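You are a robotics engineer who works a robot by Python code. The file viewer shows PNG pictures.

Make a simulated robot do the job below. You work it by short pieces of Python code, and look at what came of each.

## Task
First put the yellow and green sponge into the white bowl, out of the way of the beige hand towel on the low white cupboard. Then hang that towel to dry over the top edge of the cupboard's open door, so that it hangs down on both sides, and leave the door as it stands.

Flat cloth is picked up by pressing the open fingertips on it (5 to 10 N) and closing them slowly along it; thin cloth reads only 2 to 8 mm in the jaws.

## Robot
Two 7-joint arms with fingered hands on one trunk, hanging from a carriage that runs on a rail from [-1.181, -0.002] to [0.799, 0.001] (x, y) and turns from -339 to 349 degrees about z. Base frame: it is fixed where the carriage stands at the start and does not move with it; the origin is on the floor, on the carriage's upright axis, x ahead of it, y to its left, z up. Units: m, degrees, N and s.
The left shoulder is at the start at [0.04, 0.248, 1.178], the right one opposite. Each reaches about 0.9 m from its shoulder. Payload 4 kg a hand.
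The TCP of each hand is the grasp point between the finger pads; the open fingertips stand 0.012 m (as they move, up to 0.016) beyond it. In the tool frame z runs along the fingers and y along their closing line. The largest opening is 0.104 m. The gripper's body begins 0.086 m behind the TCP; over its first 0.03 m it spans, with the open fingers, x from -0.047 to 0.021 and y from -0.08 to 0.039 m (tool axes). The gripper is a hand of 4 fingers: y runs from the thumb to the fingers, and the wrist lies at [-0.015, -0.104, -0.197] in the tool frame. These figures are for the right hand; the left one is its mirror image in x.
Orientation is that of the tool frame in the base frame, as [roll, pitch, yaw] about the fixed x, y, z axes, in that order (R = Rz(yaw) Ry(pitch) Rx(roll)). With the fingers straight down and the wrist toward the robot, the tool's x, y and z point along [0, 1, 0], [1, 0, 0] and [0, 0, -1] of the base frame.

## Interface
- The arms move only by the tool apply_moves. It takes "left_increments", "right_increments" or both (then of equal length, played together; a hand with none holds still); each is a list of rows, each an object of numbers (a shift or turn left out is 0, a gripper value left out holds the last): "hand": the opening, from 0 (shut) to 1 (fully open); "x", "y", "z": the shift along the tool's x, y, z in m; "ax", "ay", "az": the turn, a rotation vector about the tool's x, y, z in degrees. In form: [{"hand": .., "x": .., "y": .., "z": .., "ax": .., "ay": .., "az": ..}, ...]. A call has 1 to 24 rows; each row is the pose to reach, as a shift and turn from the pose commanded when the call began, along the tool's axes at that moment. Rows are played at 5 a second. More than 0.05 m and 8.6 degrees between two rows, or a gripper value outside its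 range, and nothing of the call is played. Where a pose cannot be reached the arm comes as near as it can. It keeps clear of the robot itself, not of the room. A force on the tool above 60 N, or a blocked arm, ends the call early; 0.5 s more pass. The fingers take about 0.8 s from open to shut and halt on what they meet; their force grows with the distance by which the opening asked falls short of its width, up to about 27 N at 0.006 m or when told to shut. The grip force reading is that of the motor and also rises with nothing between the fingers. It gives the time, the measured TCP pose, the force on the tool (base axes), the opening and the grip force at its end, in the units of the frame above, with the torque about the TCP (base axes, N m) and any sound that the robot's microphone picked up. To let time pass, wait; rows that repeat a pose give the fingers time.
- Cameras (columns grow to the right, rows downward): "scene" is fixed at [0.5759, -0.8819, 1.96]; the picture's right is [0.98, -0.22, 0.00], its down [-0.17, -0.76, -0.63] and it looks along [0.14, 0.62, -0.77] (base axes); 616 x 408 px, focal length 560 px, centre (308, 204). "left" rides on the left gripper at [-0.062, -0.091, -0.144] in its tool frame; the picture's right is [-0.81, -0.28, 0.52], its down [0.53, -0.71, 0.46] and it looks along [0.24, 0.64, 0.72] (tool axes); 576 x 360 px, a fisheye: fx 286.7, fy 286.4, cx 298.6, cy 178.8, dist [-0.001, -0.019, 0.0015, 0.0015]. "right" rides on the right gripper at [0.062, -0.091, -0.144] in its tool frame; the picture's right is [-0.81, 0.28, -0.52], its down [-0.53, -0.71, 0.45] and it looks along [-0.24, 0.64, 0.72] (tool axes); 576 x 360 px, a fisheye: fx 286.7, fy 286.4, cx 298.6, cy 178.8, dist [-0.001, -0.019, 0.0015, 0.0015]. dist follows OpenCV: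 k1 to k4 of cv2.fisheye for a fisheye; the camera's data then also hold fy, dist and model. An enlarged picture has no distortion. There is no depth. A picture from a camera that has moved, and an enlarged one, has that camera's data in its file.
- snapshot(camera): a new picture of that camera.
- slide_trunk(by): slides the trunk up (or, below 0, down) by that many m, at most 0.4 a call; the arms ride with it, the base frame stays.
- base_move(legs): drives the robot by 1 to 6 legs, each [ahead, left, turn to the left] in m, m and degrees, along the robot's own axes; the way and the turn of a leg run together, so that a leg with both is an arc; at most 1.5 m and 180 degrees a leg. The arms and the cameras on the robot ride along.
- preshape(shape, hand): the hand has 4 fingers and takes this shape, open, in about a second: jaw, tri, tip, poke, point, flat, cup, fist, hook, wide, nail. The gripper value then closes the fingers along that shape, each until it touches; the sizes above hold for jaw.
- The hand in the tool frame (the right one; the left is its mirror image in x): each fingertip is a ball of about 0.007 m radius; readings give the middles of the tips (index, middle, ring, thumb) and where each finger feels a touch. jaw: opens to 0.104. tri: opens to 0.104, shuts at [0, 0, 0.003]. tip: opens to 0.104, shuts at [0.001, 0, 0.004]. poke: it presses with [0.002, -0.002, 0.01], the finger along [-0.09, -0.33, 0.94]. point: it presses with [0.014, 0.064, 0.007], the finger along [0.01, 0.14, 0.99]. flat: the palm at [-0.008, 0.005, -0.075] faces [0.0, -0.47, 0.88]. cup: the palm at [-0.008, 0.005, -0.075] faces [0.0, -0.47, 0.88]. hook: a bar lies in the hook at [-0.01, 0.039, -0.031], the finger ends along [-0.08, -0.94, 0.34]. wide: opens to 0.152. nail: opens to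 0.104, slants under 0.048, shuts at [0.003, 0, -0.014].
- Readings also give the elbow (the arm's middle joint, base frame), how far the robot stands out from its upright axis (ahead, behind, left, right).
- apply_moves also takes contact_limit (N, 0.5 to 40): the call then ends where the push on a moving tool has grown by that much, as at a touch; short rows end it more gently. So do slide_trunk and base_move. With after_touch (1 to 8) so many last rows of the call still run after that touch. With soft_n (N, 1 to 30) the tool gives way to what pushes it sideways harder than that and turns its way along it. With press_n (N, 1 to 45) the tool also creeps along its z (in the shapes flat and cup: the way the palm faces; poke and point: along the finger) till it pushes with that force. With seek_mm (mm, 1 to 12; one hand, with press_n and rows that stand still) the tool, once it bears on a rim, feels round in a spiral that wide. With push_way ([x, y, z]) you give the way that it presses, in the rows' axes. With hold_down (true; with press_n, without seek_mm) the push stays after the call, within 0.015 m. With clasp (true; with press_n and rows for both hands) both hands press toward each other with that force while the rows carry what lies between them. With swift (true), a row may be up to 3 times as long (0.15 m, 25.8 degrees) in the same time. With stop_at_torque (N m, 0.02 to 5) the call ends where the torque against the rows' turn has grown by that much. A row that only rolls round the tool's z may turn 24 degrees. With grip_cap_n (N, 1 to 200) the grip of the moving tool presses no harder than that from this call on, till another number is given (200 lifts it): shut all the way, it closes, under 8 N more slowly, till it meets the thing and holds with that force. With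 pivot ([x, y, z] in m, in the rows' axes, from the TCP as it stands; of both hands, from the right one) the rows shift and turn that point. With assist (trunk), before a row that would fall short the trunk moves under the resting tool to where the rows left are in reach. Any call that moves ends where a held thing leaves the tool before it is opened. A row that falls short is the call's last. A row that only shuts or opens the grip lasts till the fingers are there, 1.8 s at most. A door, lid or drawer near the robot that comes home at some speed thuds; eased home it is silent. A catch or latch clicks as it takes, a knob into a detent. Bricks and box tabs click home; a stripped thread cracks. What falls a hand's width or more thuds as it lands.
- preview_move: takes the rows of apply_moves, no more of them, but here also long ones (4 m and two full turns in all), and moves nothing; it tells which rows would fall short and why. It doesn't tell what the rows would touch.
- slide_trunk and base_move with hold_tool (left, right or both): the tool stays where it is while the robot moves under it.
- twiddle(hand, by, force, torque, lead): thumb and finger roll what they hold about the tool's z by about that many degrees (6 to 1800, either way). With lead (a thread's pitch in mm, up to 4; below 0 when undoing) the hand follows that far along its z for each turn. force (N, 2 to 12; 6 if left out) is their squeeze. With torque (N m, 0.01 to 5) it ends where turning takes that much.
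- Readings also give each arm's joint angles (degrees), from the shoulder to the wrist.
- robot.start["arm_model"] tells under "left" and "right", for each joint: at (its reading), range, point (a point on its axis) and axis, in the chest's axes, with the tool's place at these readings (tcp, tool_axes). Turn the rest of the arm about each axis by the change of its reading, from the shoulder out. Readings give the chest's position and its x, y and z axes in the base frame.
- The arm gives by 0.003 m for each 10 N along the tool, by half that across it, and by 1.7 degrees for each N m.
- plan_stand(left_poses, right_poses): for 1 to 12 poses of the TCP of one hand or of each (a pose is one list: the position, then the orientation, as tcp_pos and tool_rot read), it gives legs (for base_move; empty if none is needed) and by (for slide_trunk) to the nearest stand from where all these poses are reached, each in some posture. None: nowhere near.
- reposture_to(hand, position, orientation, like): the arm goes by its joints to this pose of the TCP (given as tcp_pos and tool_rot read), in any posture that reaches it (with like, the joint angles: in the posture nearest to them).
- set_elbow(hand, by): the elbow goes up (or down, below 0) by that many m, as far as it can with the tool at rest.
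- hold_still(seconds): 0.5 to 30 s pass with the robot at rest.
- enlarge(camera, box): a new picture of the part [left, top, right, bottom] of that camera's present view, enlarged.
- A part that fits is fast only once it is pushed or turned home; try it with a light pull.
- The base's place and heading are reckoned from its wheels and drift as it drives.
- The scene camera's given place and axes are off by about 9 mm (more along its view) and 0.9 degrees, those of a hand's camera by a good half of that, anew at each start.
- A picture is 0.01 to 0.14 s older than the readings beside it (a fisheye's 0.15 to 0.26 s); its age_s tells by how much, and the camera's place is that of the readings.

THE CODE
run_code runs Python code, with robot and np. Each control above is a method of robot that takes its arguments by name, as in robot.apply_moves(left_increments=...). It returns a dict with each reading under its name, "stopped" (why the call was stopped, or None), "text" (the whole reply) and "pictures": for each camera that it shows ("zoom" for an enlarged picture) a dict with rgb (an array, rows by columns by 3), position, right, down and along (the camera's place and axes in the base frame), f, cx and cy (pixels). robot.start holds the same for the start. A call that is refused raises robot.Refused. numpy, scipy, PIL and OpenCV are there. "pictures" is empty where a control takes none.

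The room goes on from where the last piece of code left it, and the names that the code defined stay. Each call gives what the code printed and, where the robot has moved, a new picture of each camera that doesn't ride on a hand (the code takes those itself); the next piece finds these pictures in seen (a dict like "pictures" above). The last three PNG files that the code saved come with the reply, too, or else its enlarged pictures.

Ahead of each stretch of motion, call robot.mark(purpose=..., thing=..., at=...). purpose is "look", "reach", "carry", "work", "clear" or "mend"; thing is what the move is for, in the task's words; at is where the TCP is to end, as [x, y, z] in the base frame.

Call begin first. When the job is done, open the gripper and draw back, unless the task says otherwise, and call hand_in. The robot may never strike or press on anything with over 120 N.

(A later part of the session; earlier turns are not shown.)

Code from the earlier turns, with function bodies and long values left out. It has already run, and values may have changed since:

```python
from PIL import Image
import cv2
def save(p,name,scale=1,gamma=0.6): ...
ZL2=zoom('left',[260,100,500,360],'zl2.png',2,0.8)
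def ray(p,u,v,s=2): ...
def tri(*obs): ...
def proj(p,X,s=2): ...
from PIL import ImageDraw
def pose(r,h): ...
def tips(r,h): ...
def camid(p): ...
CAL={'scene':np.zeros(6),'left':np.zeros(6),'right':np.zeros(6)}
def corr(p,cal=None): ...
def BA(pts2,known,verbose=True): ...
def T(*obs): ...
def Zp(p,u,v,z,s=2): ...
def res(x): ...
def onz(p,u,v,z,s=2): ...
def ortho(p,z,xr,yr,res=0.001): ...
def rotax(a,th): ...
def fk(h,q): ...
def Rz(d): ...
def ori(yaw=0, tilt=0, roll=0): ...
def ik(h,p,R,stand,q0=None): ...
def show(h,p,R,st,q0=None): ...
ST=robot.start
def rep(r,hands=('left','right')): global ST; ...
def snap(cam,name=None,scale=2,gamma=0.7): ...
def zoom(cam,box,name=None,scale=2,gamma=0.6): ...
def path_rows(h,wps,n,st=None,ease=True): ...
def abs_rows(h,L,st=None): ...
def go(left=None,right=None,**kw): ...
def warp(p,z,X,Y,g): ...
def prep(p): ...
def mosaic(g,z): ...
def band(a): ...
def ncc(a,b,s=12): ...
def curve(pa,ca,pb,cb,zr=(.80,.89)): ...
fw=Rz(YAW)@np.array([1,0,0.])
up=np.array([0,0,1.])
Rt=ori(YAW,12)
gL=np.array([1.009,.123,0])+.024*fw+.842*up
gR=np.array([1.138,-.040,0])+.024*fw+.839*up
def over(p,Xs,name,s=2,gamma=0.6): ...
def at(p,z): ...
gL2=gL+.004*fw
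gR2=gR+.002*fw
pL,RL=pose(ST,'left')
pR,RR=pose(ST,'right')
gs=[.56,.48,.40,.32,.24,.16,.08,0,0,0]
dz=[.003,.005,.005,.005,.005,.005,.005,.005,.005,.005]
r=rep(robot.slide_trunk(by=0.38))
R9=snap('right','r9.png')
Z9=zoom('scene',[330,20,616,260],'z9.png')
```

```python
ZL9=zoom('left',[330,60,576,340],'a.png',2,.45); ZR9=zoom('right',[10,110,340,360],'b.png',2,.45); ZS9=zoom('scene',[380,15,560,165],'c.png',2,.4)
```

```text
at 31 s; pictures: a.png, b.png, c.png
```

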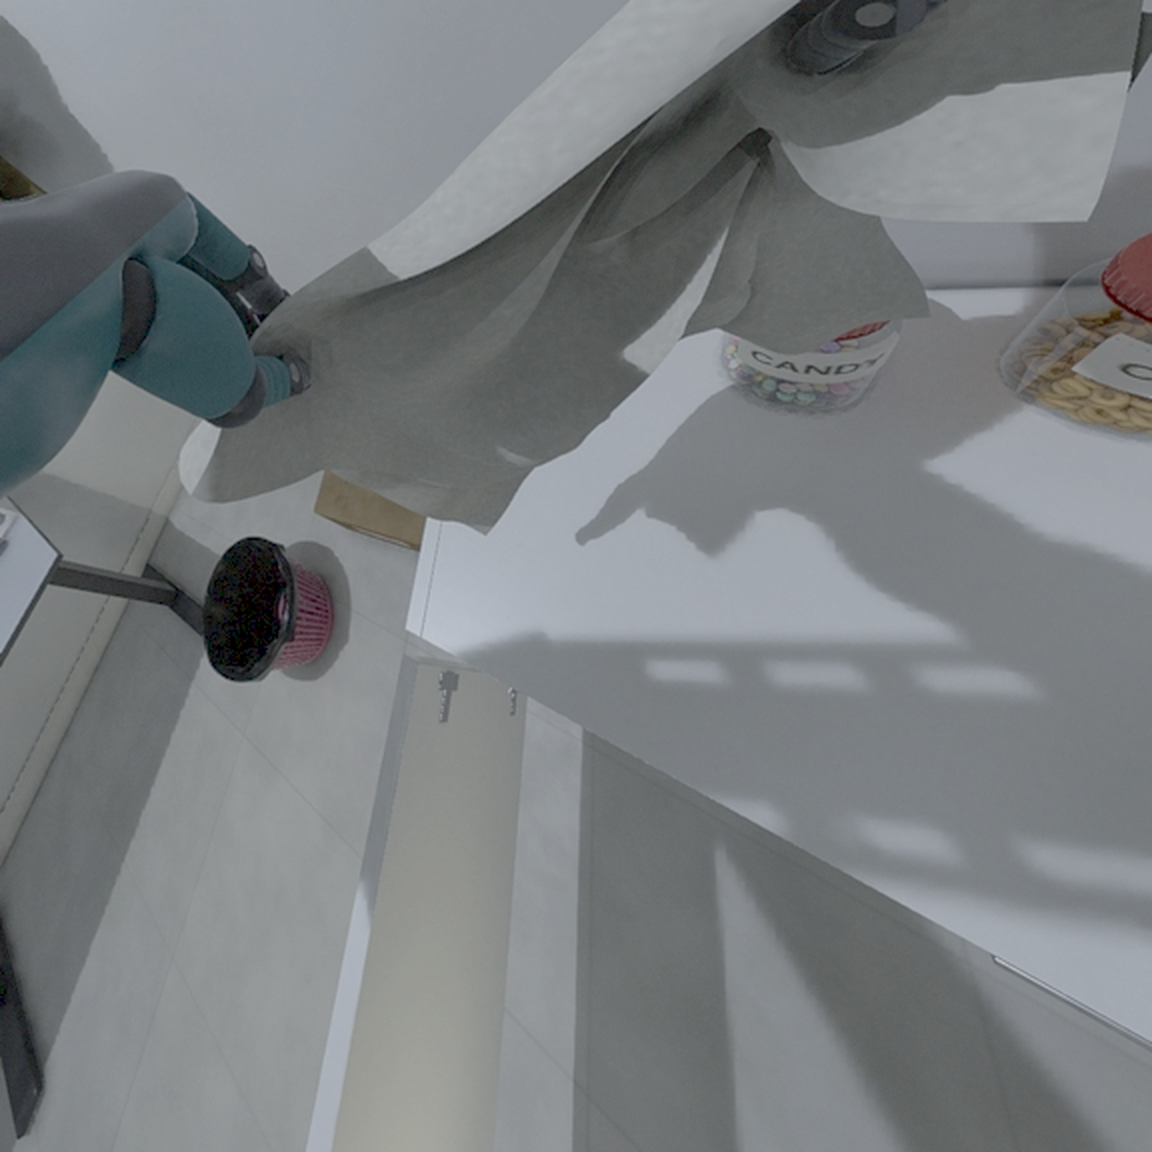

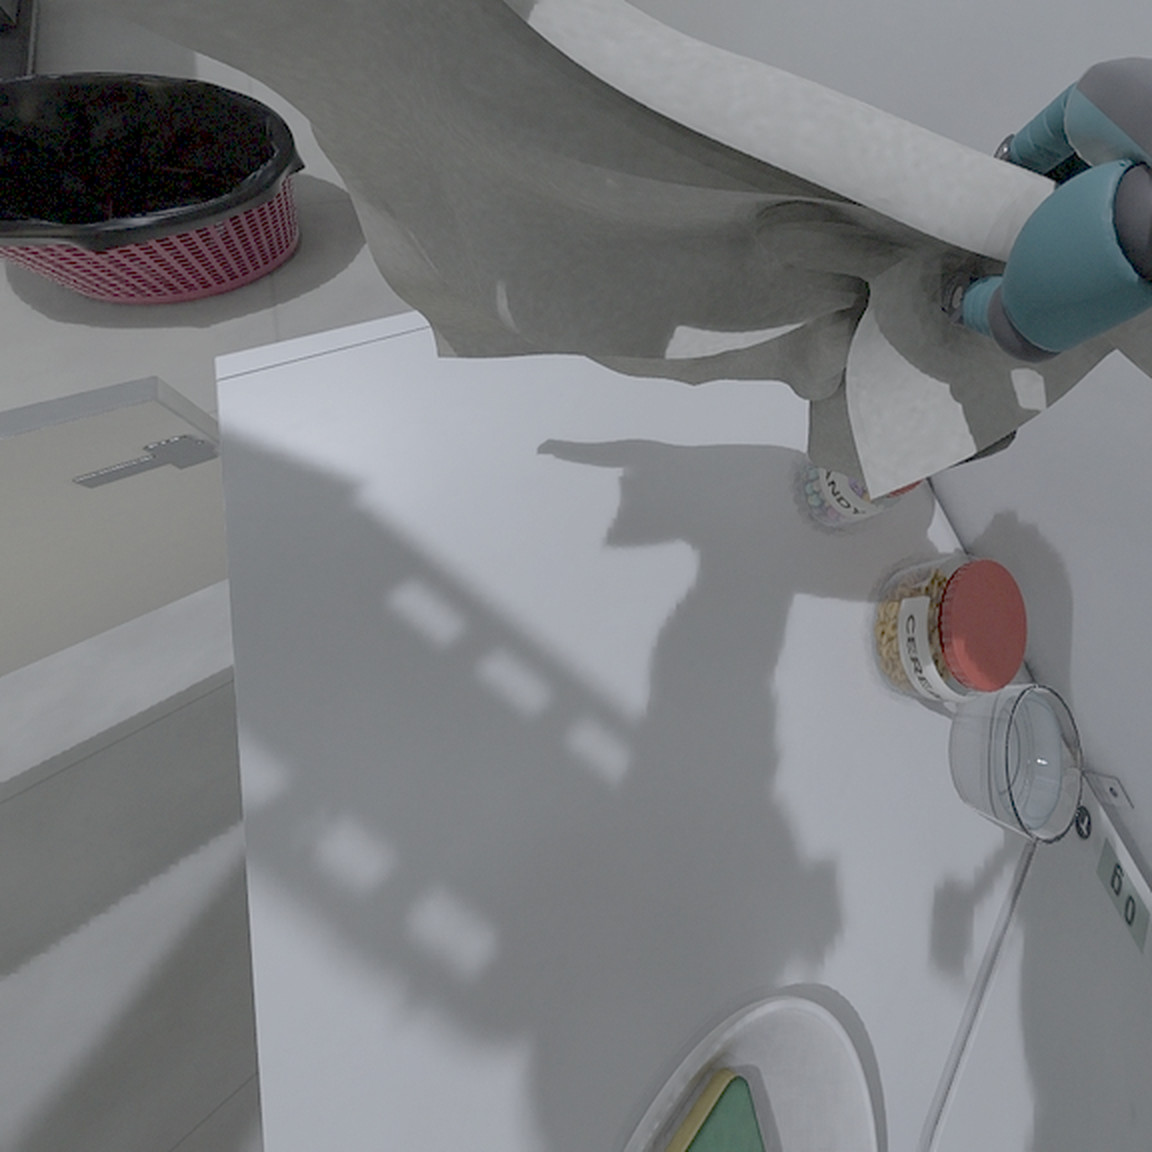

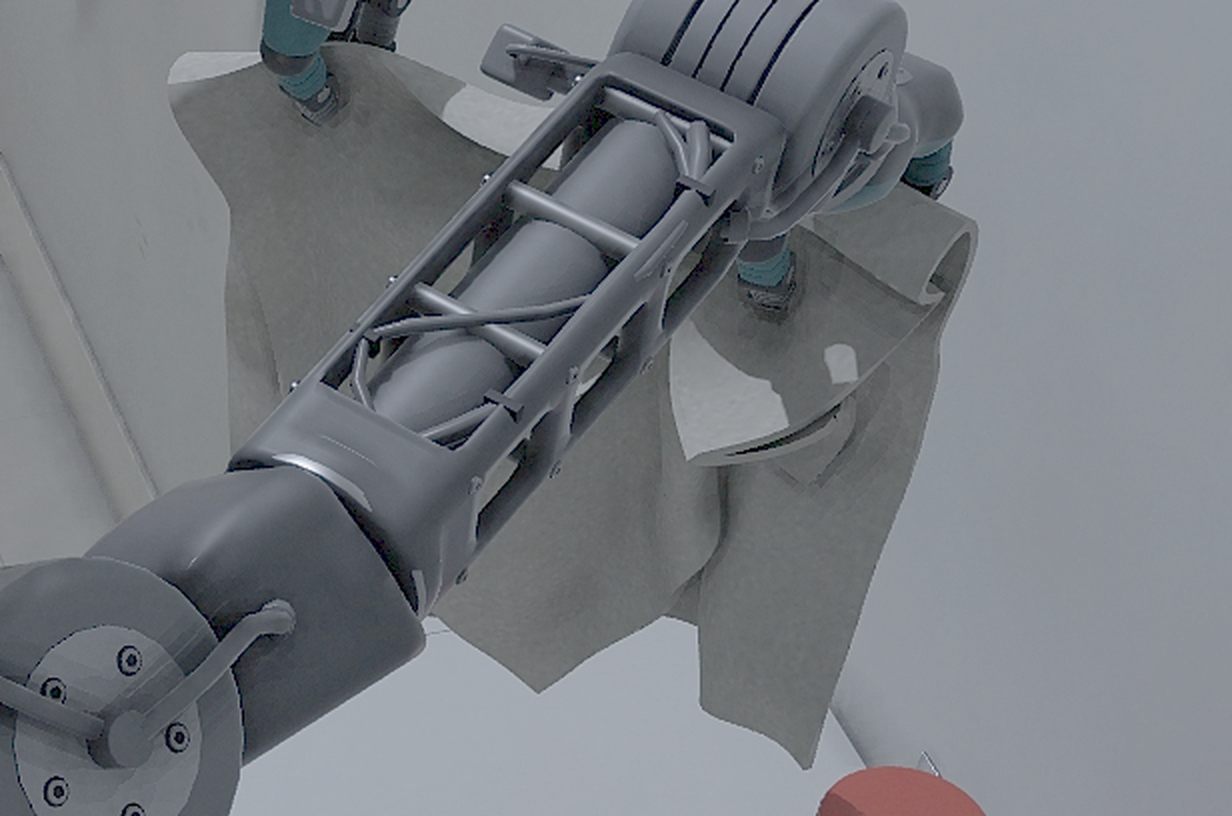

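```python
for nm,o in {'BL':[(ZL9,486,533),(ZR9,437,357)],'BR':[(ZS9,809,769),(ZL9,930,317)],'mid tip':[(ZS9,539,692),(ZL9,610,415),(ZR9,693,384)],'mid tip2':[(ZS9,539,692),(ZR9,693,384)],'hem2':[(ZS9,702,708),(ZL9,718,330),(ZR9,809,455)],
 'flap':[(ZS9,692,461),(ZL9,1088,220),(ZR9,871,500)],'left top':[(ZS9,168,90),(ZL9,190,495)],'left edge':[(ZS9,229,205),(ZL9,325,470)],'right top':[(ZS9,812,487),(R9,828,587)]}.items(): print(nm,*T(*o))
for nm,(p,u,v) in {'mid':(ZS9,539,692),'hem2':(ZS9,702,708),'rt':(ZS9,812,487)}.items():
    print(nm,[(z,proj(corr(ZL9),Zp(p,u,v,z)).round(),proj(corr(ZR9),Zp(p,u,v,z)).round(),proj(corr(R9),Zp(p,u,v,z)).round()) for z in(.9,.95,1.0,1.05,1.1,1.15)])
```

```text
BL [1.0236 0.1266 0.9348] [0.0027, 0.0027]
BR [ 1.1916 -0.0951  1.0049] [0.0012, 0.0012]
mid tip [1.1438 0.0473 0.9251] [0.0008, 0.0022, 0.0019]
mid tip2 [1.1419 0.0451 0.9276] [0.0003, 0.0003]
hem2 [ 1.1807 -0.032   0.986 ] [0.0044, 0.019, 0.0173]
flap [ 1.1116 -0.0709  1.1708] [0.0013, 0.0028, 0.0032]
left top [0.9672 0.1553 1.2152] [0.0018, 0.0018]
left edge [0.9979 0.1413 1.1593] [0.0025, 0.0025]
right top [ 1.1509 -0.1095  1.2284] [0.0383, 0.0383]
mid [(0.9, array([584., 412.]), array([694., 360.]), array([298., 550.])), (0.95, array([646., 427.]), array([690., 407.]), array([301., 596.])), (1.0, array([748., 451.]), array([684., 477.]), array([306., 658.])), (1.05, array([942., 498.]), array([674., 591.]), array([319., 744.])), (1.1, array([1456.,  623.]), array([654., 811.]), array([346., 861.])), (1.15, array([6939., 1950.]), array([ 599., 1411.]), array([ 401., 1013.]))]
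hem2 [(0.9, array([622., 346.]), array([787., 354.]), array([388., 554.])), (0.95, array([689., 349.]), array([794., 395.]), array([400., 597.])), (1.0, array([795., 354.]), array([805., 453.]), array([418., 654.])), (1.05, array([991., 364.]), array([821., 543.]), array([445., 732.])), (1.1, array([1477.,  388.]), array([850., 700.]), array([489., 836.])), (1.15, array([4694.,  544.]), array([ 913., 1047.]), array([560., 967.]))]
rt [(0.9, array([490., 265.]), array([829., 216.]), array([428., 396.])), (0.95, array([520., 257.]), array([839., 234.]), array([440., 418.])), (1.0, array([564., 247.]), array([852., 258.]), array([455., 447.])), (1.05, array([630., 231.]), array([869., 292.]), array([478., 489.])), (1.1, array([745., 203.]), array([896., 343.]), array([512., 549.])), (1.15, array([993., 142.]), array([942., 429.]), array([568., 641.]))]
at 31 s; pictures: none, as the robot has not moved
```

```python
def enh(p,name,lo=None,hi=None):
    a=p['rgb'].astype(float); lo=np.percentile(a,2) if lo is None else lo; hi=np.percentile(a,97) if hi is None else hi
    a=((a-lo)/(hi-lo)).clip(0,1)**.6*255; Image.fromarray(a.astype(np.uint8)).resize((a.shape[1]*2,a.shape[0]*2),Image.LANCZOS).save(name)
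a=zoom('scene',[470,40,560,105]); enh(a,'a.png'); b=zoom('right',[150,160,450,360]); enh(b,'b.png'); c=zoom('left',[450,40,576,240]); enh(c,'c.png')
```

```text
at 31 s; pictures: a.png, b.png, c.png
```

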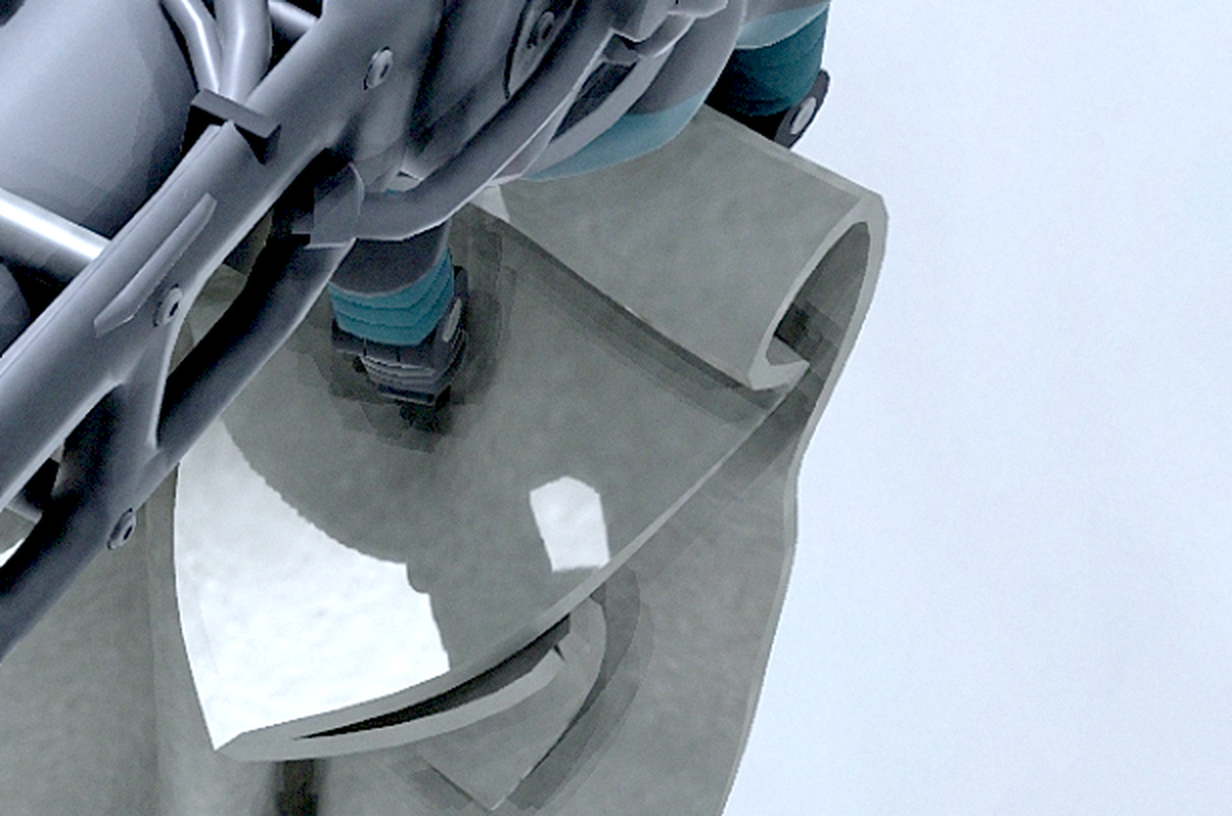

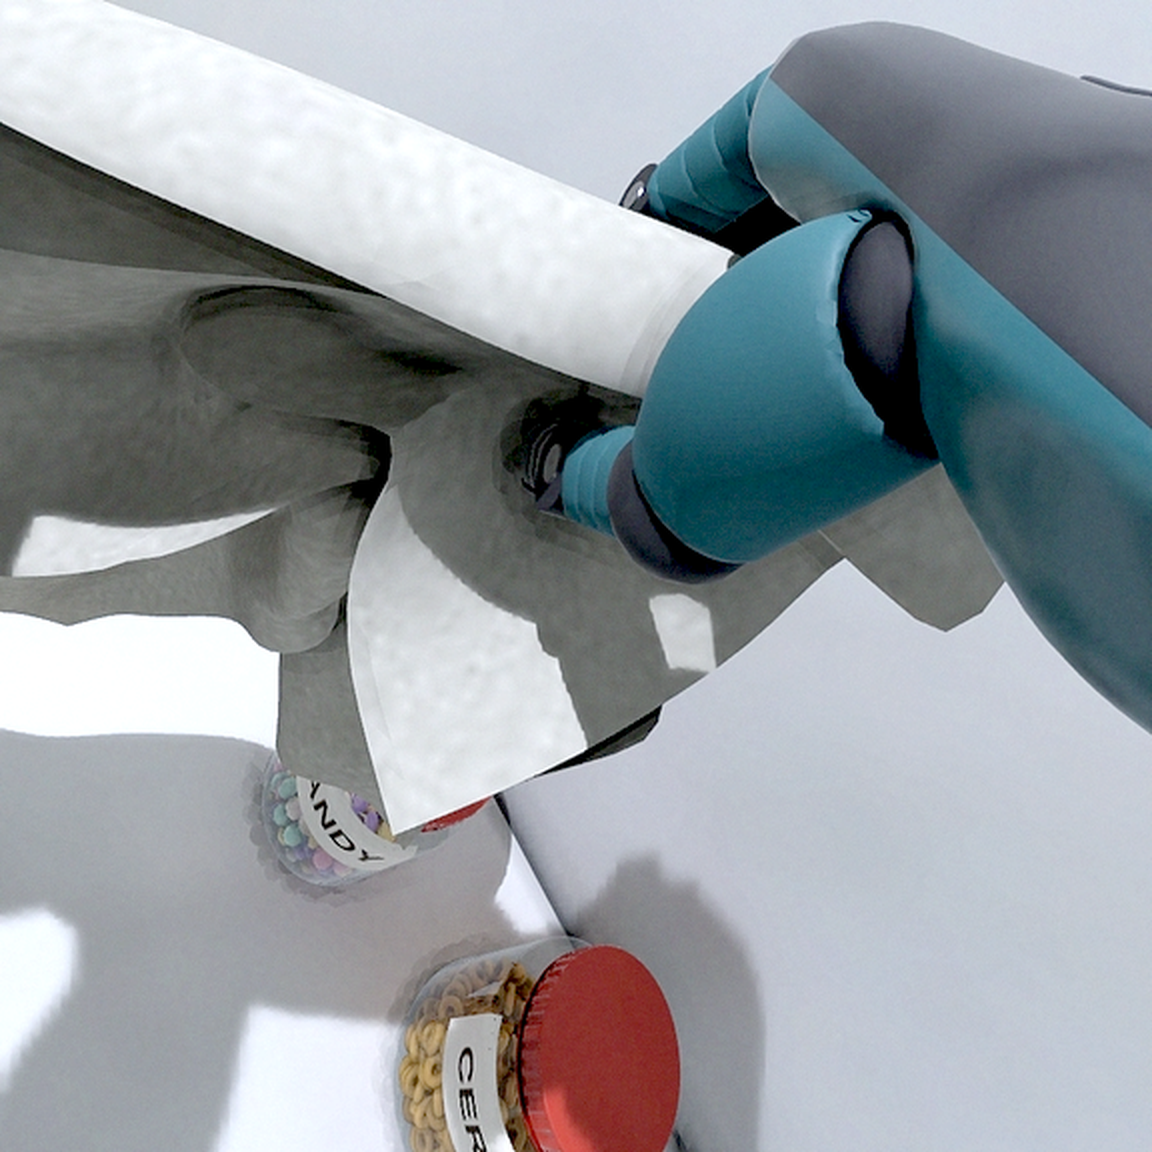

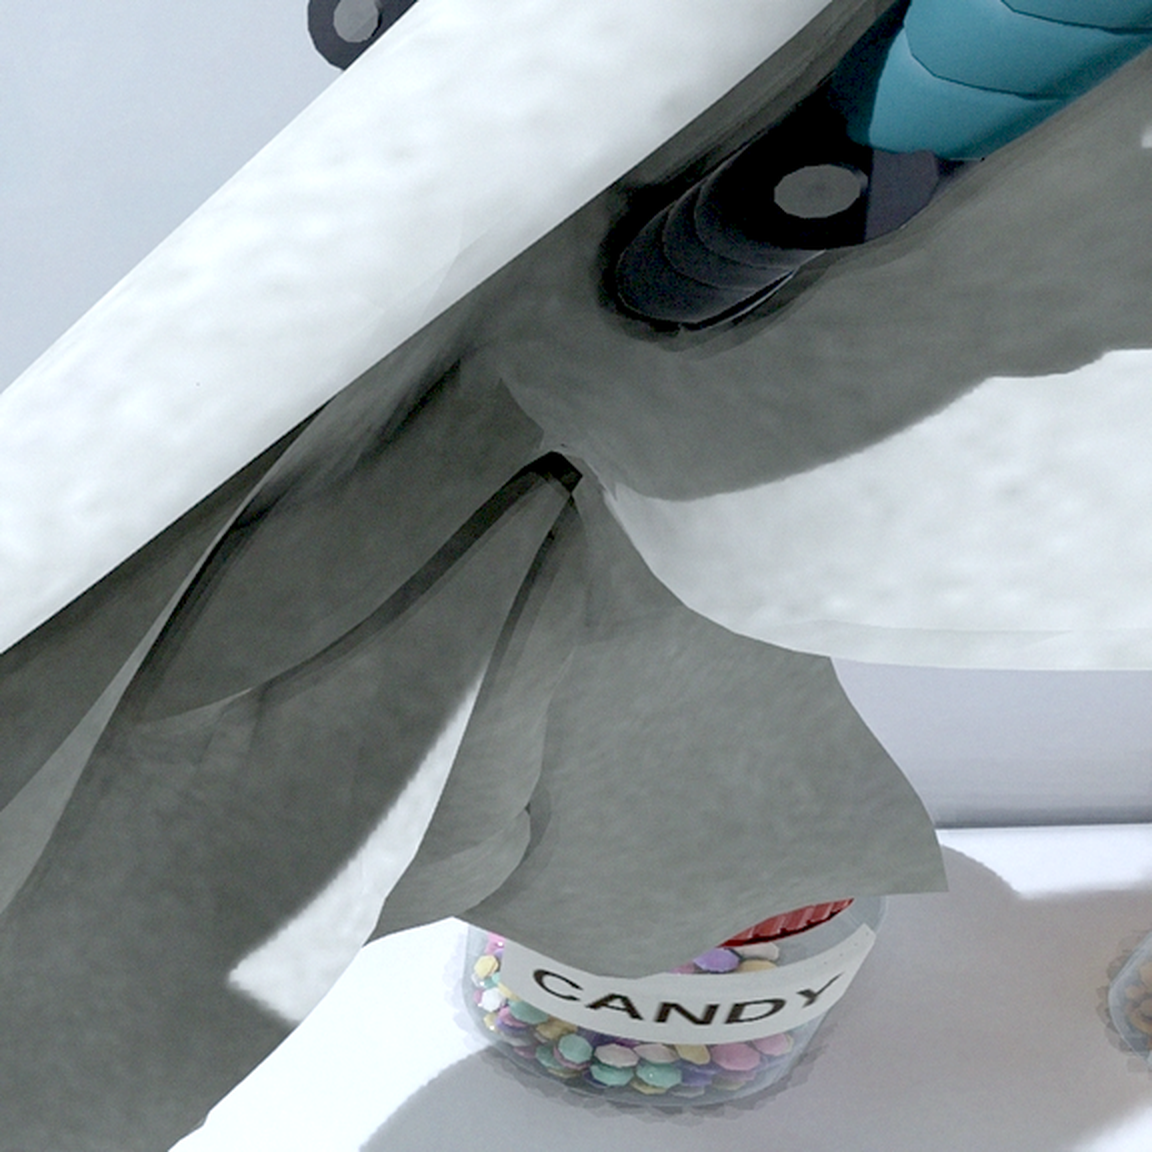

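```python
# light from the door's corners and their shadows on the floor
def lines(Ls):
    A=np.zeros((3,3));b=np.zeros(3)
    for P,S in Ls:
        d=np.array(P)-S; d/=np.linalg.norm(d); M=np.eye(3)-np.outer(d,d); A+=M;b+=M@S
    return np.linalg.solve(A,b)
s1=Zp(ZL2,1029,911,0); s2=Zp(ZL2,797,911,0); s3=Zp(ZR9,537,453,.8006); 
print(s1,s2,s3,Zp(Z9,550,512,.8006))
LIGHT=lines([([.36,.214,.798],s1),([.36,.23,.284],s2),([1.0236,.1266,.9348],s3)]); print('light',LIGHT)
ZS10=zoom('scene',[400,140,520,230]); enh(ZS10,'a.png')
o=ortho(ZR9,.8006,(.88,1.38),(-.35,.25),.0006); d=ImageDraw.Draw(o)
def shadow(P,z=.8006): P=np.array(P); return LIGHT+(P-LIGHT)*(z-LIGHT[2])/(P[2]-LIGHT[2])
for nm,P in {'BL':[1.0236,.1266,.9348],'BR':[1.1916,-.0951,1.0049],'mid':[1.143,.046,.926],'Ltop':[.9672,.1553,1.2152],'Ledge':[.998,.141,1.159],'TCPL':ST['left_tcp_pos'],'TCPR':ST['right_tcp_pos']}.items():
    s=shadow(P); u,v=(.25-s[1])/.0006,(1.38-s[0])/.0006; d.ellipse([u-3,v-3,u+3,v+3],fill=(255,0,0)); d.text((u+5,v),nm,fill=(0,255,0))
o.save('b.png')
```

```text
[ 0.28497974 -0.00881591  0.        ] [0.34142996 0.16575311 0.        ] [1.05861931 0.0749611  0.8006    ] [1.06191086 0.08171034 0.8006    ]
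light [0.53904714 0.79263775 2.7578873 ]
at 31 s; pictures: a.png, b.png
```

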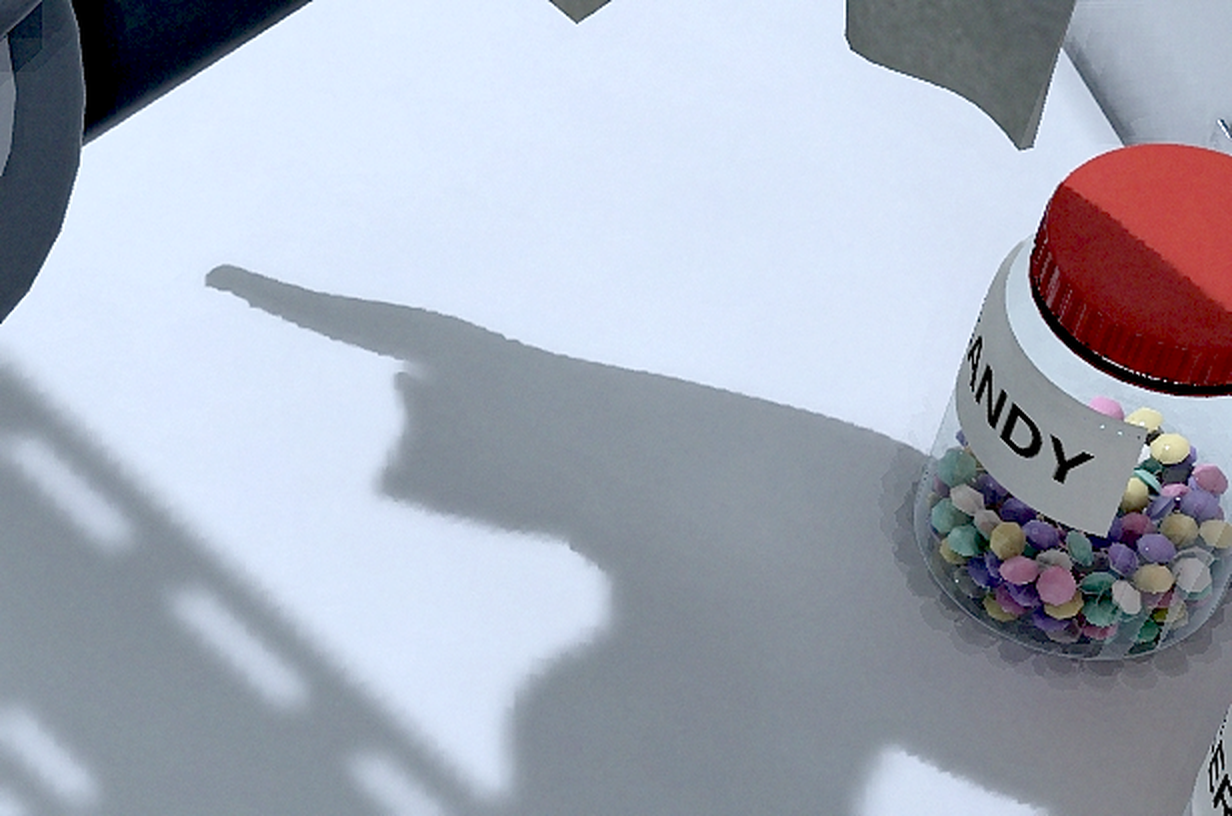

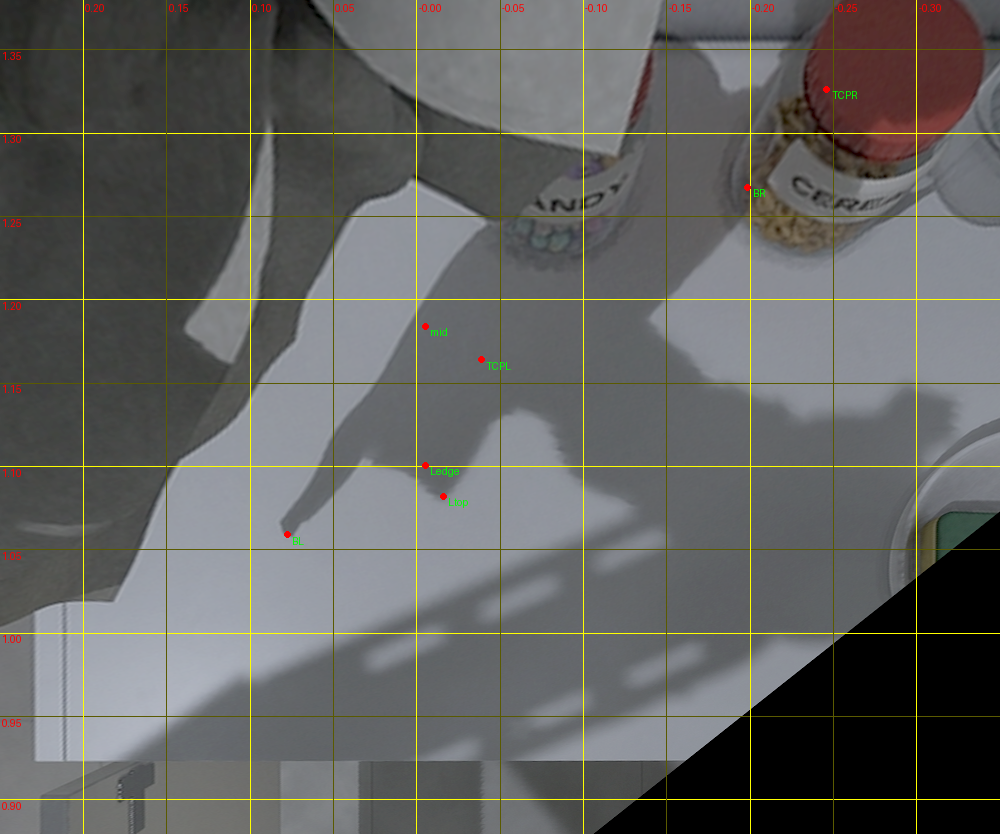

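```python
def tiles(cam,boxes,n=2):
    out=[]
    for b in boxes:
        ps=[zoom(cam,b) for _ in range(n)]; p=ps[0]; p['rgb']=np.mean([q['rgb'].astype(np.float32) for q in ps],0); out.append(p)
    return out
def virt(ts,Rv,f,W,H,cx,cy):
    u,v=np.meshgrid(np.arange(W),np.arange(H)); D=np.stack([(u-cx)/f,(v-cy)/f,np.ones_like(u,float)],-1)@Rv.T
    out=np.zeros((H,W,3),np.float32); wt=np.zeros((H,W),np.float32)
    for p in ts:
        q=corr(p); c=np.stack([D@q['right'],D@q['down'],D@q['along']],-1); h,w=p['rgb'].shape[:2]
        uu=(q['cx']+q['f']*c[...,0]/c[...,2]).astype(np.float32); vv=(q['cy']+q['f']*c[...,1]/c[...,2]).astype(np.float32)
        m=np.clip(np.minimum(np.minimum(uu,w-1-uu),np.minimum(vv,h-1-vv))/40,0,1)*(c[...,2]>0)
        out+=cv2.remap(p['rgb'].astype(np.float32),uu,vv,cv2.INTER_LINEAR)*m[...,None]; wt+=m
    return out/np.maximum(wt,1e-6)[...,None]
def stereo(tl,tr,look,f=560,W=1000,H=760):
    a=corr(tl[0])['position']; b=corr(tr[0])['position']; ex=(b-a)/np.linalg.norm(b-a); ez=np.array(look)-(a+b)/2; ez-=ex*(ez@ex); ez/=np.linalg.norm(ez); Rv=np.array([ex,np.cross(ez,ex),ez]).T
    out=[]
    for ts,o in((tl,a),(tr,b)):
        out.append(dict(rgb=virt(ts,Rv,f,W,H,W/2,H/2),position=o,right=Rv[:,0],down=Rv[:,1],along=Rv[:,2],f=f,cx=W/2,cy=H/2,cam='none'))
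    return out
CAL['none']=np.zeros(6)
TL=tiles('left',[[220,200,380,350],[330,190,470,340],[330,90,470,220],[420,130,560,280],[440,20,576,160]])
TR=tiles('right',[[0,40,130,180],[20,150,170,300],[100,80,250,220],[140,200,300,360],[230,150,400,320]])
VA,VB=stereo(TL,TR,[1.10,.04,1.10])
def enh2(a,lo=35,hi=125): return (((a-lo)/(hi-lo)).clip(0,1)**.8*255).astype(np.uint8)
print(np.percentile(VA['rgb'],[5,25,50,75]))
Image.fromarray(enh2(VA['rgb'],20,100)).resize((1500,1140)).save('a.png'); Image.fromarray(enh2(VB['rgb'],20,100)).resize((1500,1140)).save('b.png')
```

```text
[ 0.          0.         22.83908367 56.61621094]
at 31 s; pictures: a.png, b.png
```

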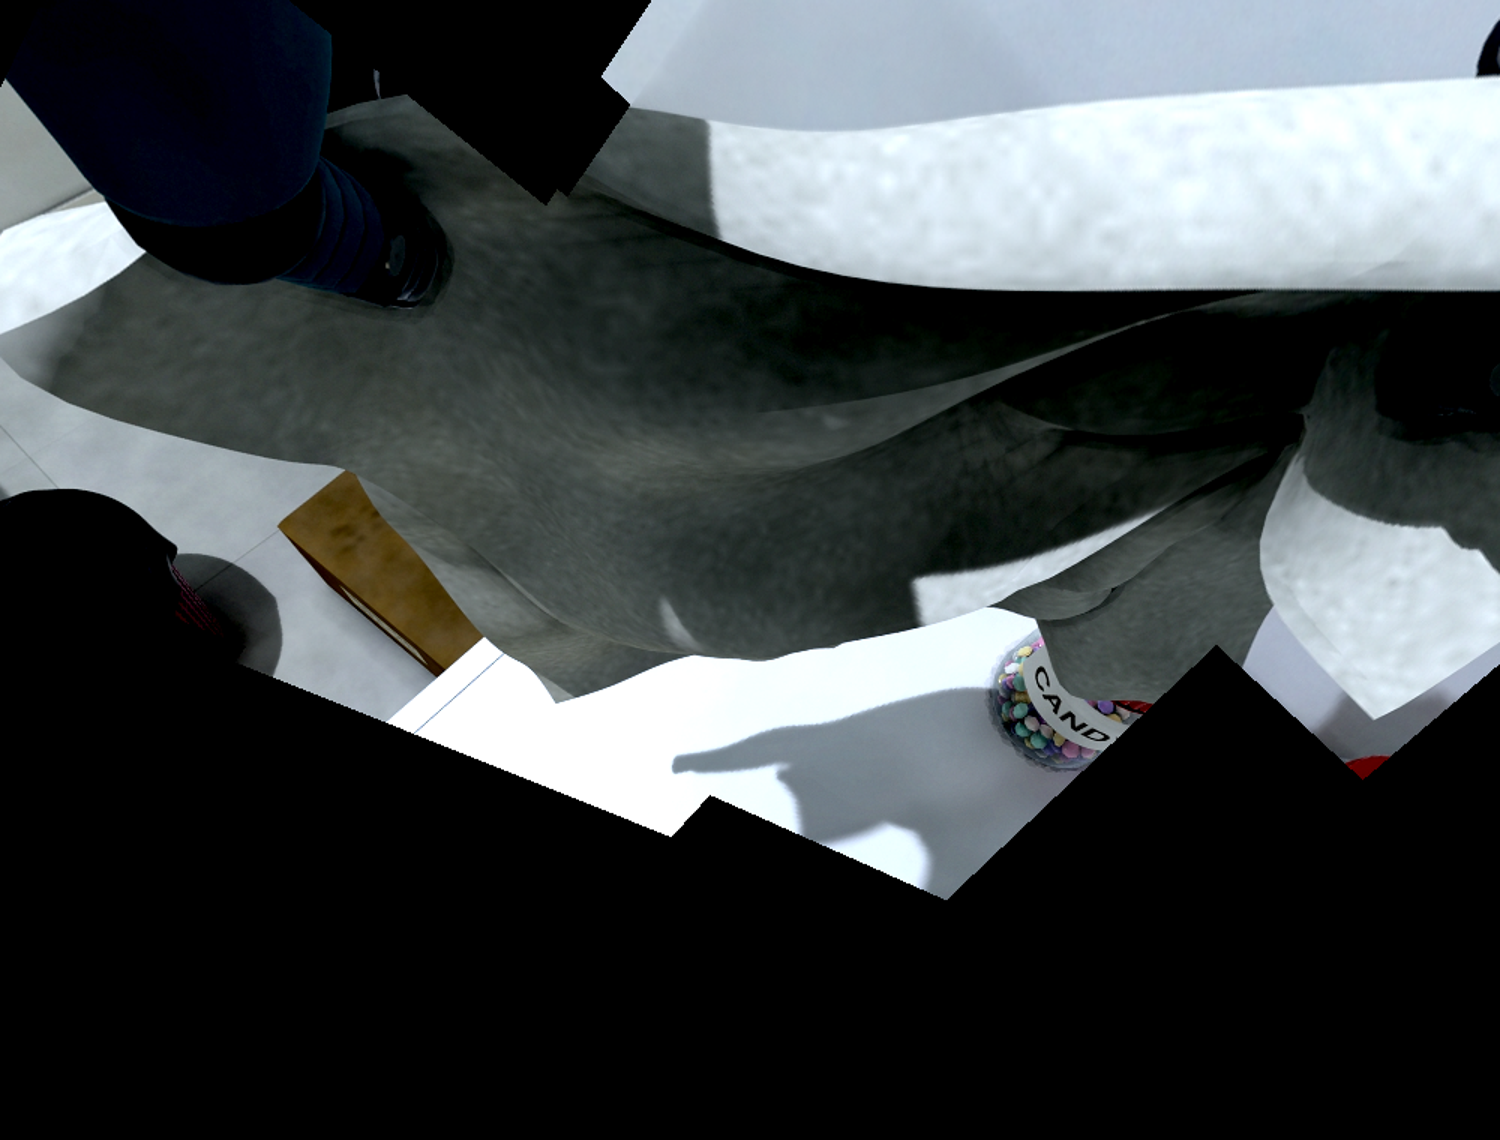

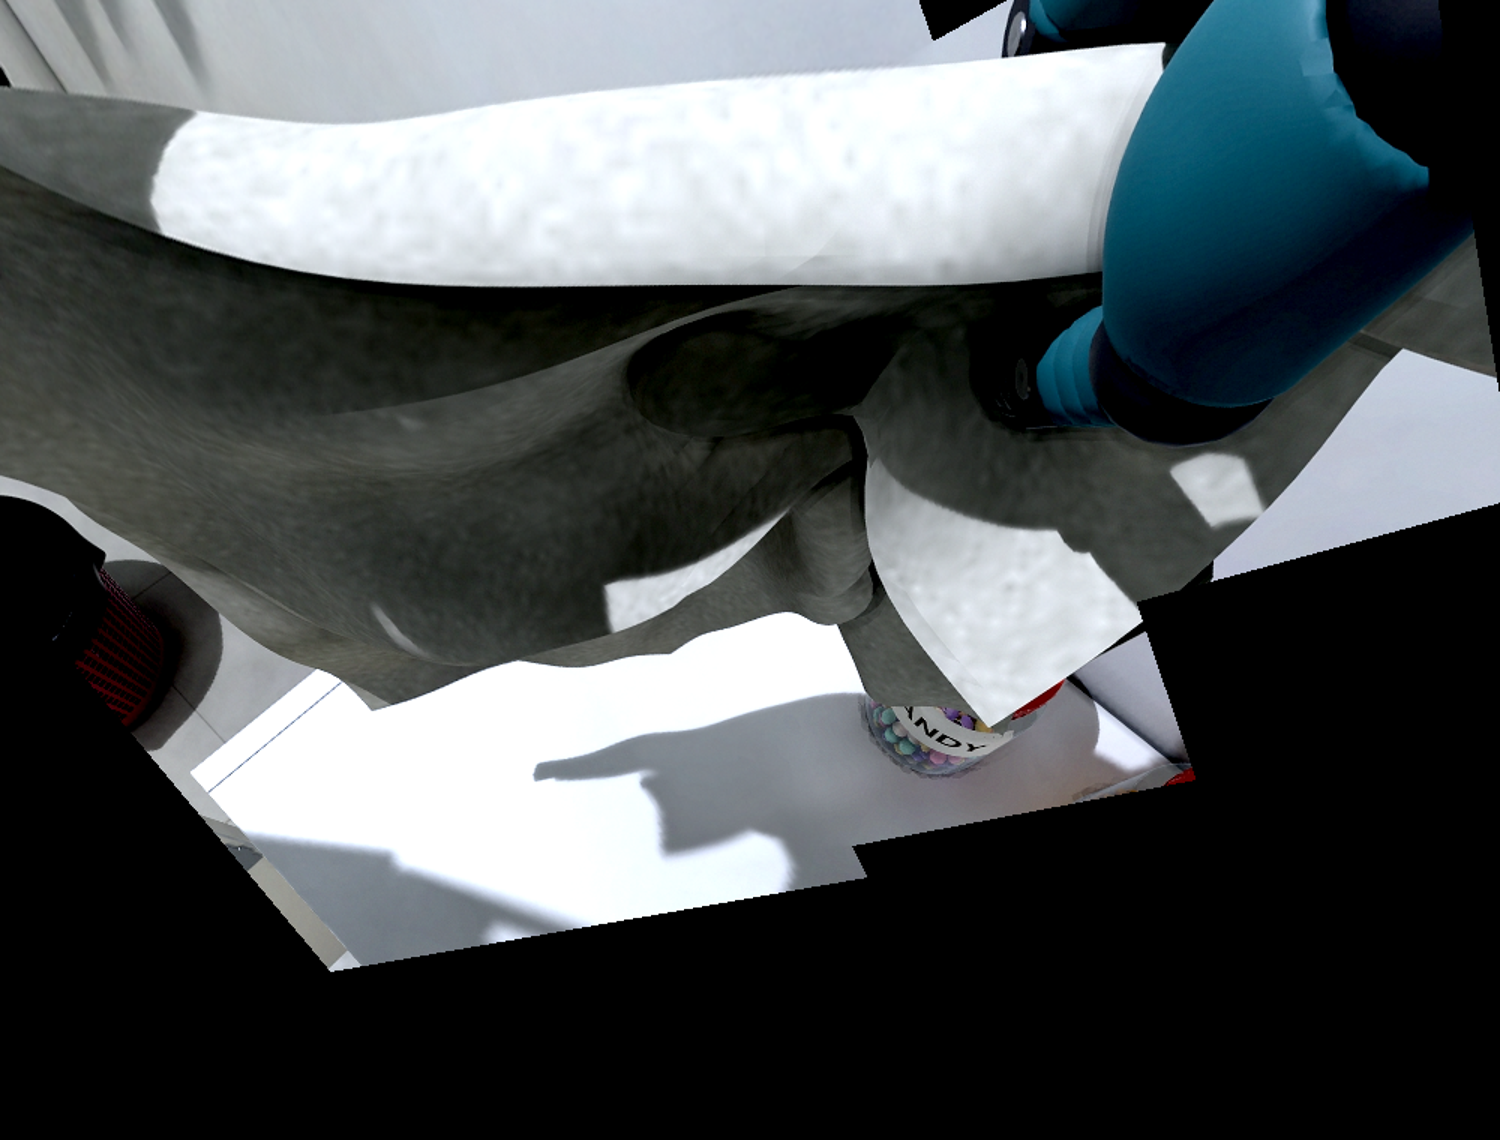

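```python
print('hem2',T((ZS9,702,708),(ZL9,800,352)),T((ZS9,702,708),(ZR9,809,455)))
print('notch',T((VA,990,605,1.5),(VB,790,612,1.5),(ZS9,665,617)),'bulge',T((VA,918,622,1.5),(VB,610,632,1.5)),T((VA,668,603,1.5),(VB,374,605,1.5)))
qL=ST['left_joint angles']; qR=ST['right_joint angles']
PP=[([.59,.14,1.0],[.79,.14,1.05],85),([.59,.25,.99],[.79,.28,1.045],85),([.60,.31,.83],[.785,.235,.84],75)]
for bx,hd in((.481,45),(.481,55),(.481,65),(.40,45),(.40,55)):
  for tilt in(12,):
    print(bx,hd,tilt); a,b=qL,qR
    for l,r_,yaw in PP:
        a=show('left',l,ori(yaw,tilt),(bx,hd,1.558),a); b=show('right',r_,ori(yaw,tilt),(bx,hd,1.558),b)
```

```text
hem2 (array([ 1.1664, -0.0474,  1.0023]), [0.0008, 0.0008]) (array([ 1.1663, -0.0483,  1.0031]), [0.0012, 0.0012])
notch (array([1.1699, 0.0026, 1.009 ]), [0.002, 0.0025, 0.0014]) bulge (array([1.0874, 0.0194, 1.1111]), [0.0015, 0.0015]) (array([1.0472, 0.0811, 1.0951]), [0.0003, 0.0003])
0.481 45 12
  left [0.59 0.14 1.  ] [ -12.   11.  -76.   97.  -53. -106.  113.] err 0.0 marg 9 elbow [0.27 0.19 1.24]
  right [0.79 0.14 1.05] [-13.  51. -44. 122.   2. -29.  29.] err 0.0 marg 22 elbow [ 0.83 -0.34  1.34]
  left [0.59 0.25 0.99] [-14.  18. -61. 103. -51. -94. 105.] err 0.0 marg 21 elbow [0.24 0.21 1.25]
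  right [0.79  0.28  1.045] [  8.  31. -53. 106.   9. -38.  22.] err 0.0 marg 38 elbow [ 0.83 -0.21  1.27]
  left [0.6  0.31 0.83] [ -6.  13. -57.  67. -54. -65. 118.] err 0.0 marg 36 elbow [0.29 0.23 1.24]
  right [0.785 0.235 0.84 ] [ -4.  10. -38.  65. -24.  -8.  34.] err 0.0 marg 33 elbow [ 0.71 -0.18  1.23]
0.481 55 12
  left [0.59 0.14 1.  ] [   1.   11.  -90.   96.  -43. -108.  114.] err 0.0 marg 7 elbow [0.28 0.2  1.23]
  right [0.79 0.14 1.05] [-26.  56. -36. 126. -17. -29.  51.] err 0.0 marg 18 elbow [ 0.88 -0.31  1.37]
  left [0.59 0.25 0.99] [ -2.  19. -74. 100. -44. -95. 105.] err 0.0 marg 20 elbow [0.24 0.22 1.24]
  right [0.79  0.28  1.045] [ -1.  38. -46. 112.   0. -38.  33.] err 0.0 marg 32 elbow [ 0.87 -0.2   1.29]
  left [0.6  0.31 0.83] [  4.  12. -72.  63. -47. -64. 117.] err 0.0 marg 35 elbow [0.29 0.22 1.24]
  right [0.785 0.235 0.84 ] [-10.  16. -36.  71. -51. -12.  68.] err 0.0 marg 39 elbow [ 0.75 -0.17  1.24]
0.481 65 12
  left [0.59 0.14 1.  ] [   0.   10.  -91.   95.  -46. -102.  108.] err 0.0 marg 13 elbow [0.25 0.15 1.23]
  right [0.79 0.14 1.05] [-16.  71. -57. 128. -44. -41.  93.] err 0.0 marg 16 elbow [ 0.99 -0.21  1.43]
  left [0.59 0.25 0.99] [  1.  16. -77.  98. -44. -90. 100.] err 0.0 marg 25 elbow [0.22 0.18 1.24]
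  right [0.79  0.28  1.045] [  3.  53. -56. 117. -15. -40.  65.] err 0.0 marg 27 elbow [ 0.96 -0.15  1.35]
  left [0.6  0.31 0.83] [  7.   7. -76.  58. -48. -60. 114.] err 0.0 marg 30 elbow [0.29 0.19 1.24]
  right [0.785 0.235 0.84 ] [ -5.  31. -55.  76. -61. -29. 104.] err 0.0 marg 54 elbow [ 0.85 -0.14  1.27]
0.4 45 12
  left [0.59 0.14 1.  ] [   6.    2.  -85.   86.  -36. -111.  118.] err 0.0 marg 4 elbow [0.29 0.22 1.23]
  right [0.79 0.14 1.05] [ -8.  55. -39. 116.  23. -23.  14.] err 0.0 marg 28 elbow [ 0.78 -0.33  1.35]
  left [0.59 0.25 0.99] [  1.  11. -68.  92. -41. -99. 107.] err 0.0 marg 16 elbow [0.24 0.24 1.23]
  right [0.79  0.28  1.045] [ 12.  35. -48. 100.  25. -34.   9.] err 0.0 marg 44 elbow [ 0.78 -0.21  1.29]
  left [0.6  0.31 0.83] [  8.   5. -69.  54. -42. -68. 121.] err 0.0 marg 28 elbow [0.3  0.24 1.24]
  right [0.785 0.235 0.84 ] [  4.  16. -41.  59.  14.  -5.   5.] err 0.0 marg 39 elbow [ 0.69 -0.16  1.24]
0.4 55 12
  left [0.59 0.14 1.  ] [   4.   -1.  -86.   83.  -41. -105.  112.] err 0.0 marg 10 elbow [0.26 0.18 1.24]
  right [0.79 0.14 1.05] [-27.  60. -25. 120.   2. -20.  38.] err 0.0 marg 24 elbow [ 0.82 -0.31  1.39]
  left [0.59 0.25 0.99] [  4.   6. -72.  88. -42. -94. 103.] err 0.0 marg 21 elbow [0.23 0.2  1.23]
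  right [0.79  0.28  1.045] [  3.  44. -42. 107.  16. -31.  24.] err 0.0 marg 37 elbow [ 0.82 -0.2   1.31]
  left [0.6  0.31 0.83] [ 12.  -2. -75.  46. -43. -63. 119.] err 0.0 marg 21 elbow [0.29 0.22 1.24]
  right [0.785 0.235 0.84 ] [ -6.  18. -29.  67.  -1.  -5.  17.] err 0.0 marg 41 elbow [ 0.69 -0.16  1.24]
at 31 s; pictures: none, as the robot has not moved
```

```python
BX=np.array([0.4815,0.001,0])
P0L=np.array([.590,.157,.985]); P0R=np.array([.790,.165,1.022])
def pre(P,hd=45): return BX+Rz(-hd)@(P-BX)
aL,aR=pre(P0L),pre(P0R); print(aL,aR,np.linalg.norm(aL-aR))
pL,RL=pose(ST,'left'); pR,RR=pose(ST,'right')
n=15; t=np.arange(1,n+1)/n; e=0.25*t+0.75*(0.5-0.5*np.cos(np.pi*t))
ez=np.clip(0.5-0.5*np.cos(np.pi*t**1.7),0,1)
def mk(p,a): return [(np.r_[p[:2]+(a-p)[:2]*u,p[2]+(a-p)[2]*w],Rt,None) for u,w in zip(e,ez)]
LL,LR=mk(pL,aL),mk(pR,aR)
print([(round(q[0][0]-.016,2),round(q[0][2]-.291,2)) for q in LR])
rl,rr=abs_rows('left',LL),abs_rows('right',LR)
print(robot.preview_move(left_increments=rl,right_increments=rr)['text'])
```

```text
[0.66852974 0.03458757 0.985     ] [ 0.81560795 -0.10117693  1.022     ] 0.20355097641622863
[(np.float64(1.13), np.float64(0.93)), (np.float64(1.12), np.float64(0.93)), (np.float64(1.1), np.float64(0.92)), (np.float64(1.08), np.float64(0.92)), (np.float64(1.05), np.float64(0.91)), (np.float64(1.02), np.float64(0.91)), (np.float64(0.99), np.float64(0.89)), (np.float64(0.95), np.float64(0.87)), (np.float64(0.92), np.float64(0.85)), (np.float64(0.89), np.float64(0.83)), (np.float64(0.87), np.float64(0.8)), (np.float64(0.84), np.float64(0.78)), (np.float64(0.82), np.float64(0.75)), (np.float64(0.81), np.float64(0.74)), (np.float64(0.8), np.float64(0.73))]
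every row is in reach
left fingertips at the last pose, as now bent (base frame): [[0.682, 0.034, 0.985], [0.669, 0.047, 0.984], [0.656, 0.059, 0.987], [0.664, 0.027, 0.984]]
right fingertips at the last pose, as now bent (base frame): [[0.826, -0.087, 1.022], [0.835, -0.101, 1.021], [0.844, -0.116, 1.024], [0.812, -0.105, 1.02]]
at 31 s; pictures: scene
```

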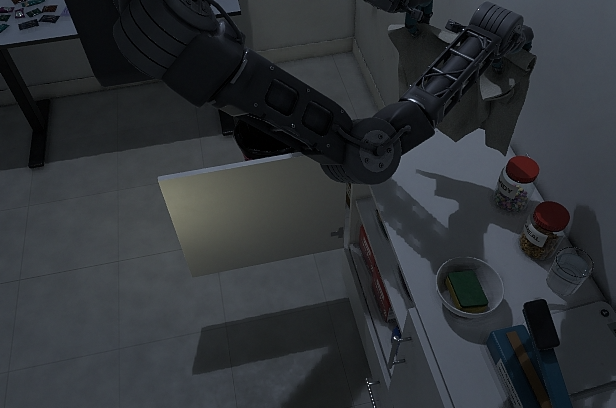

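```python
robot.mark(purpose='carry',thing='beige hand towel',at=[0.79,0.165,1.022])
r=go(left=rl,right=rr)
L10=snap('left','l10.png',2,.5); R10=snap('right','r10.png',2,.5); Z10=zoom('scene',[200,100,440,330],'z10.png',2,.45)
```

```text
t 35.1 stopped None base [0.4805, 0.0022, 0.3] chest [0.4826, -0.0002, 1.5578]
  left [0.6697, 0.0332, 0.9847] [168.4, 0.0, 128.1] F [0.8, 0.7, -0.4] gap 0.0061 grip 20.4 q [-17.3, 10.6, -68.1, 96.6, -58.3, -96.9, 108.9] el [0.4344, 0.2785, 1.2456]
  right [0.8183, -0.1005, 1.0217] [167.7, 0.0, 127.6] F [-0.6, -1.0, -1.3] gap 0.0137 grip 19.6 q [-14.8, 40.3, -40.0, 115.1, 3.1, -28.9, 20.6] el [0.4816, -0.441, 1.3007]
at 36 s; pictures: scene, l10.png, r10.png, z10.png
```

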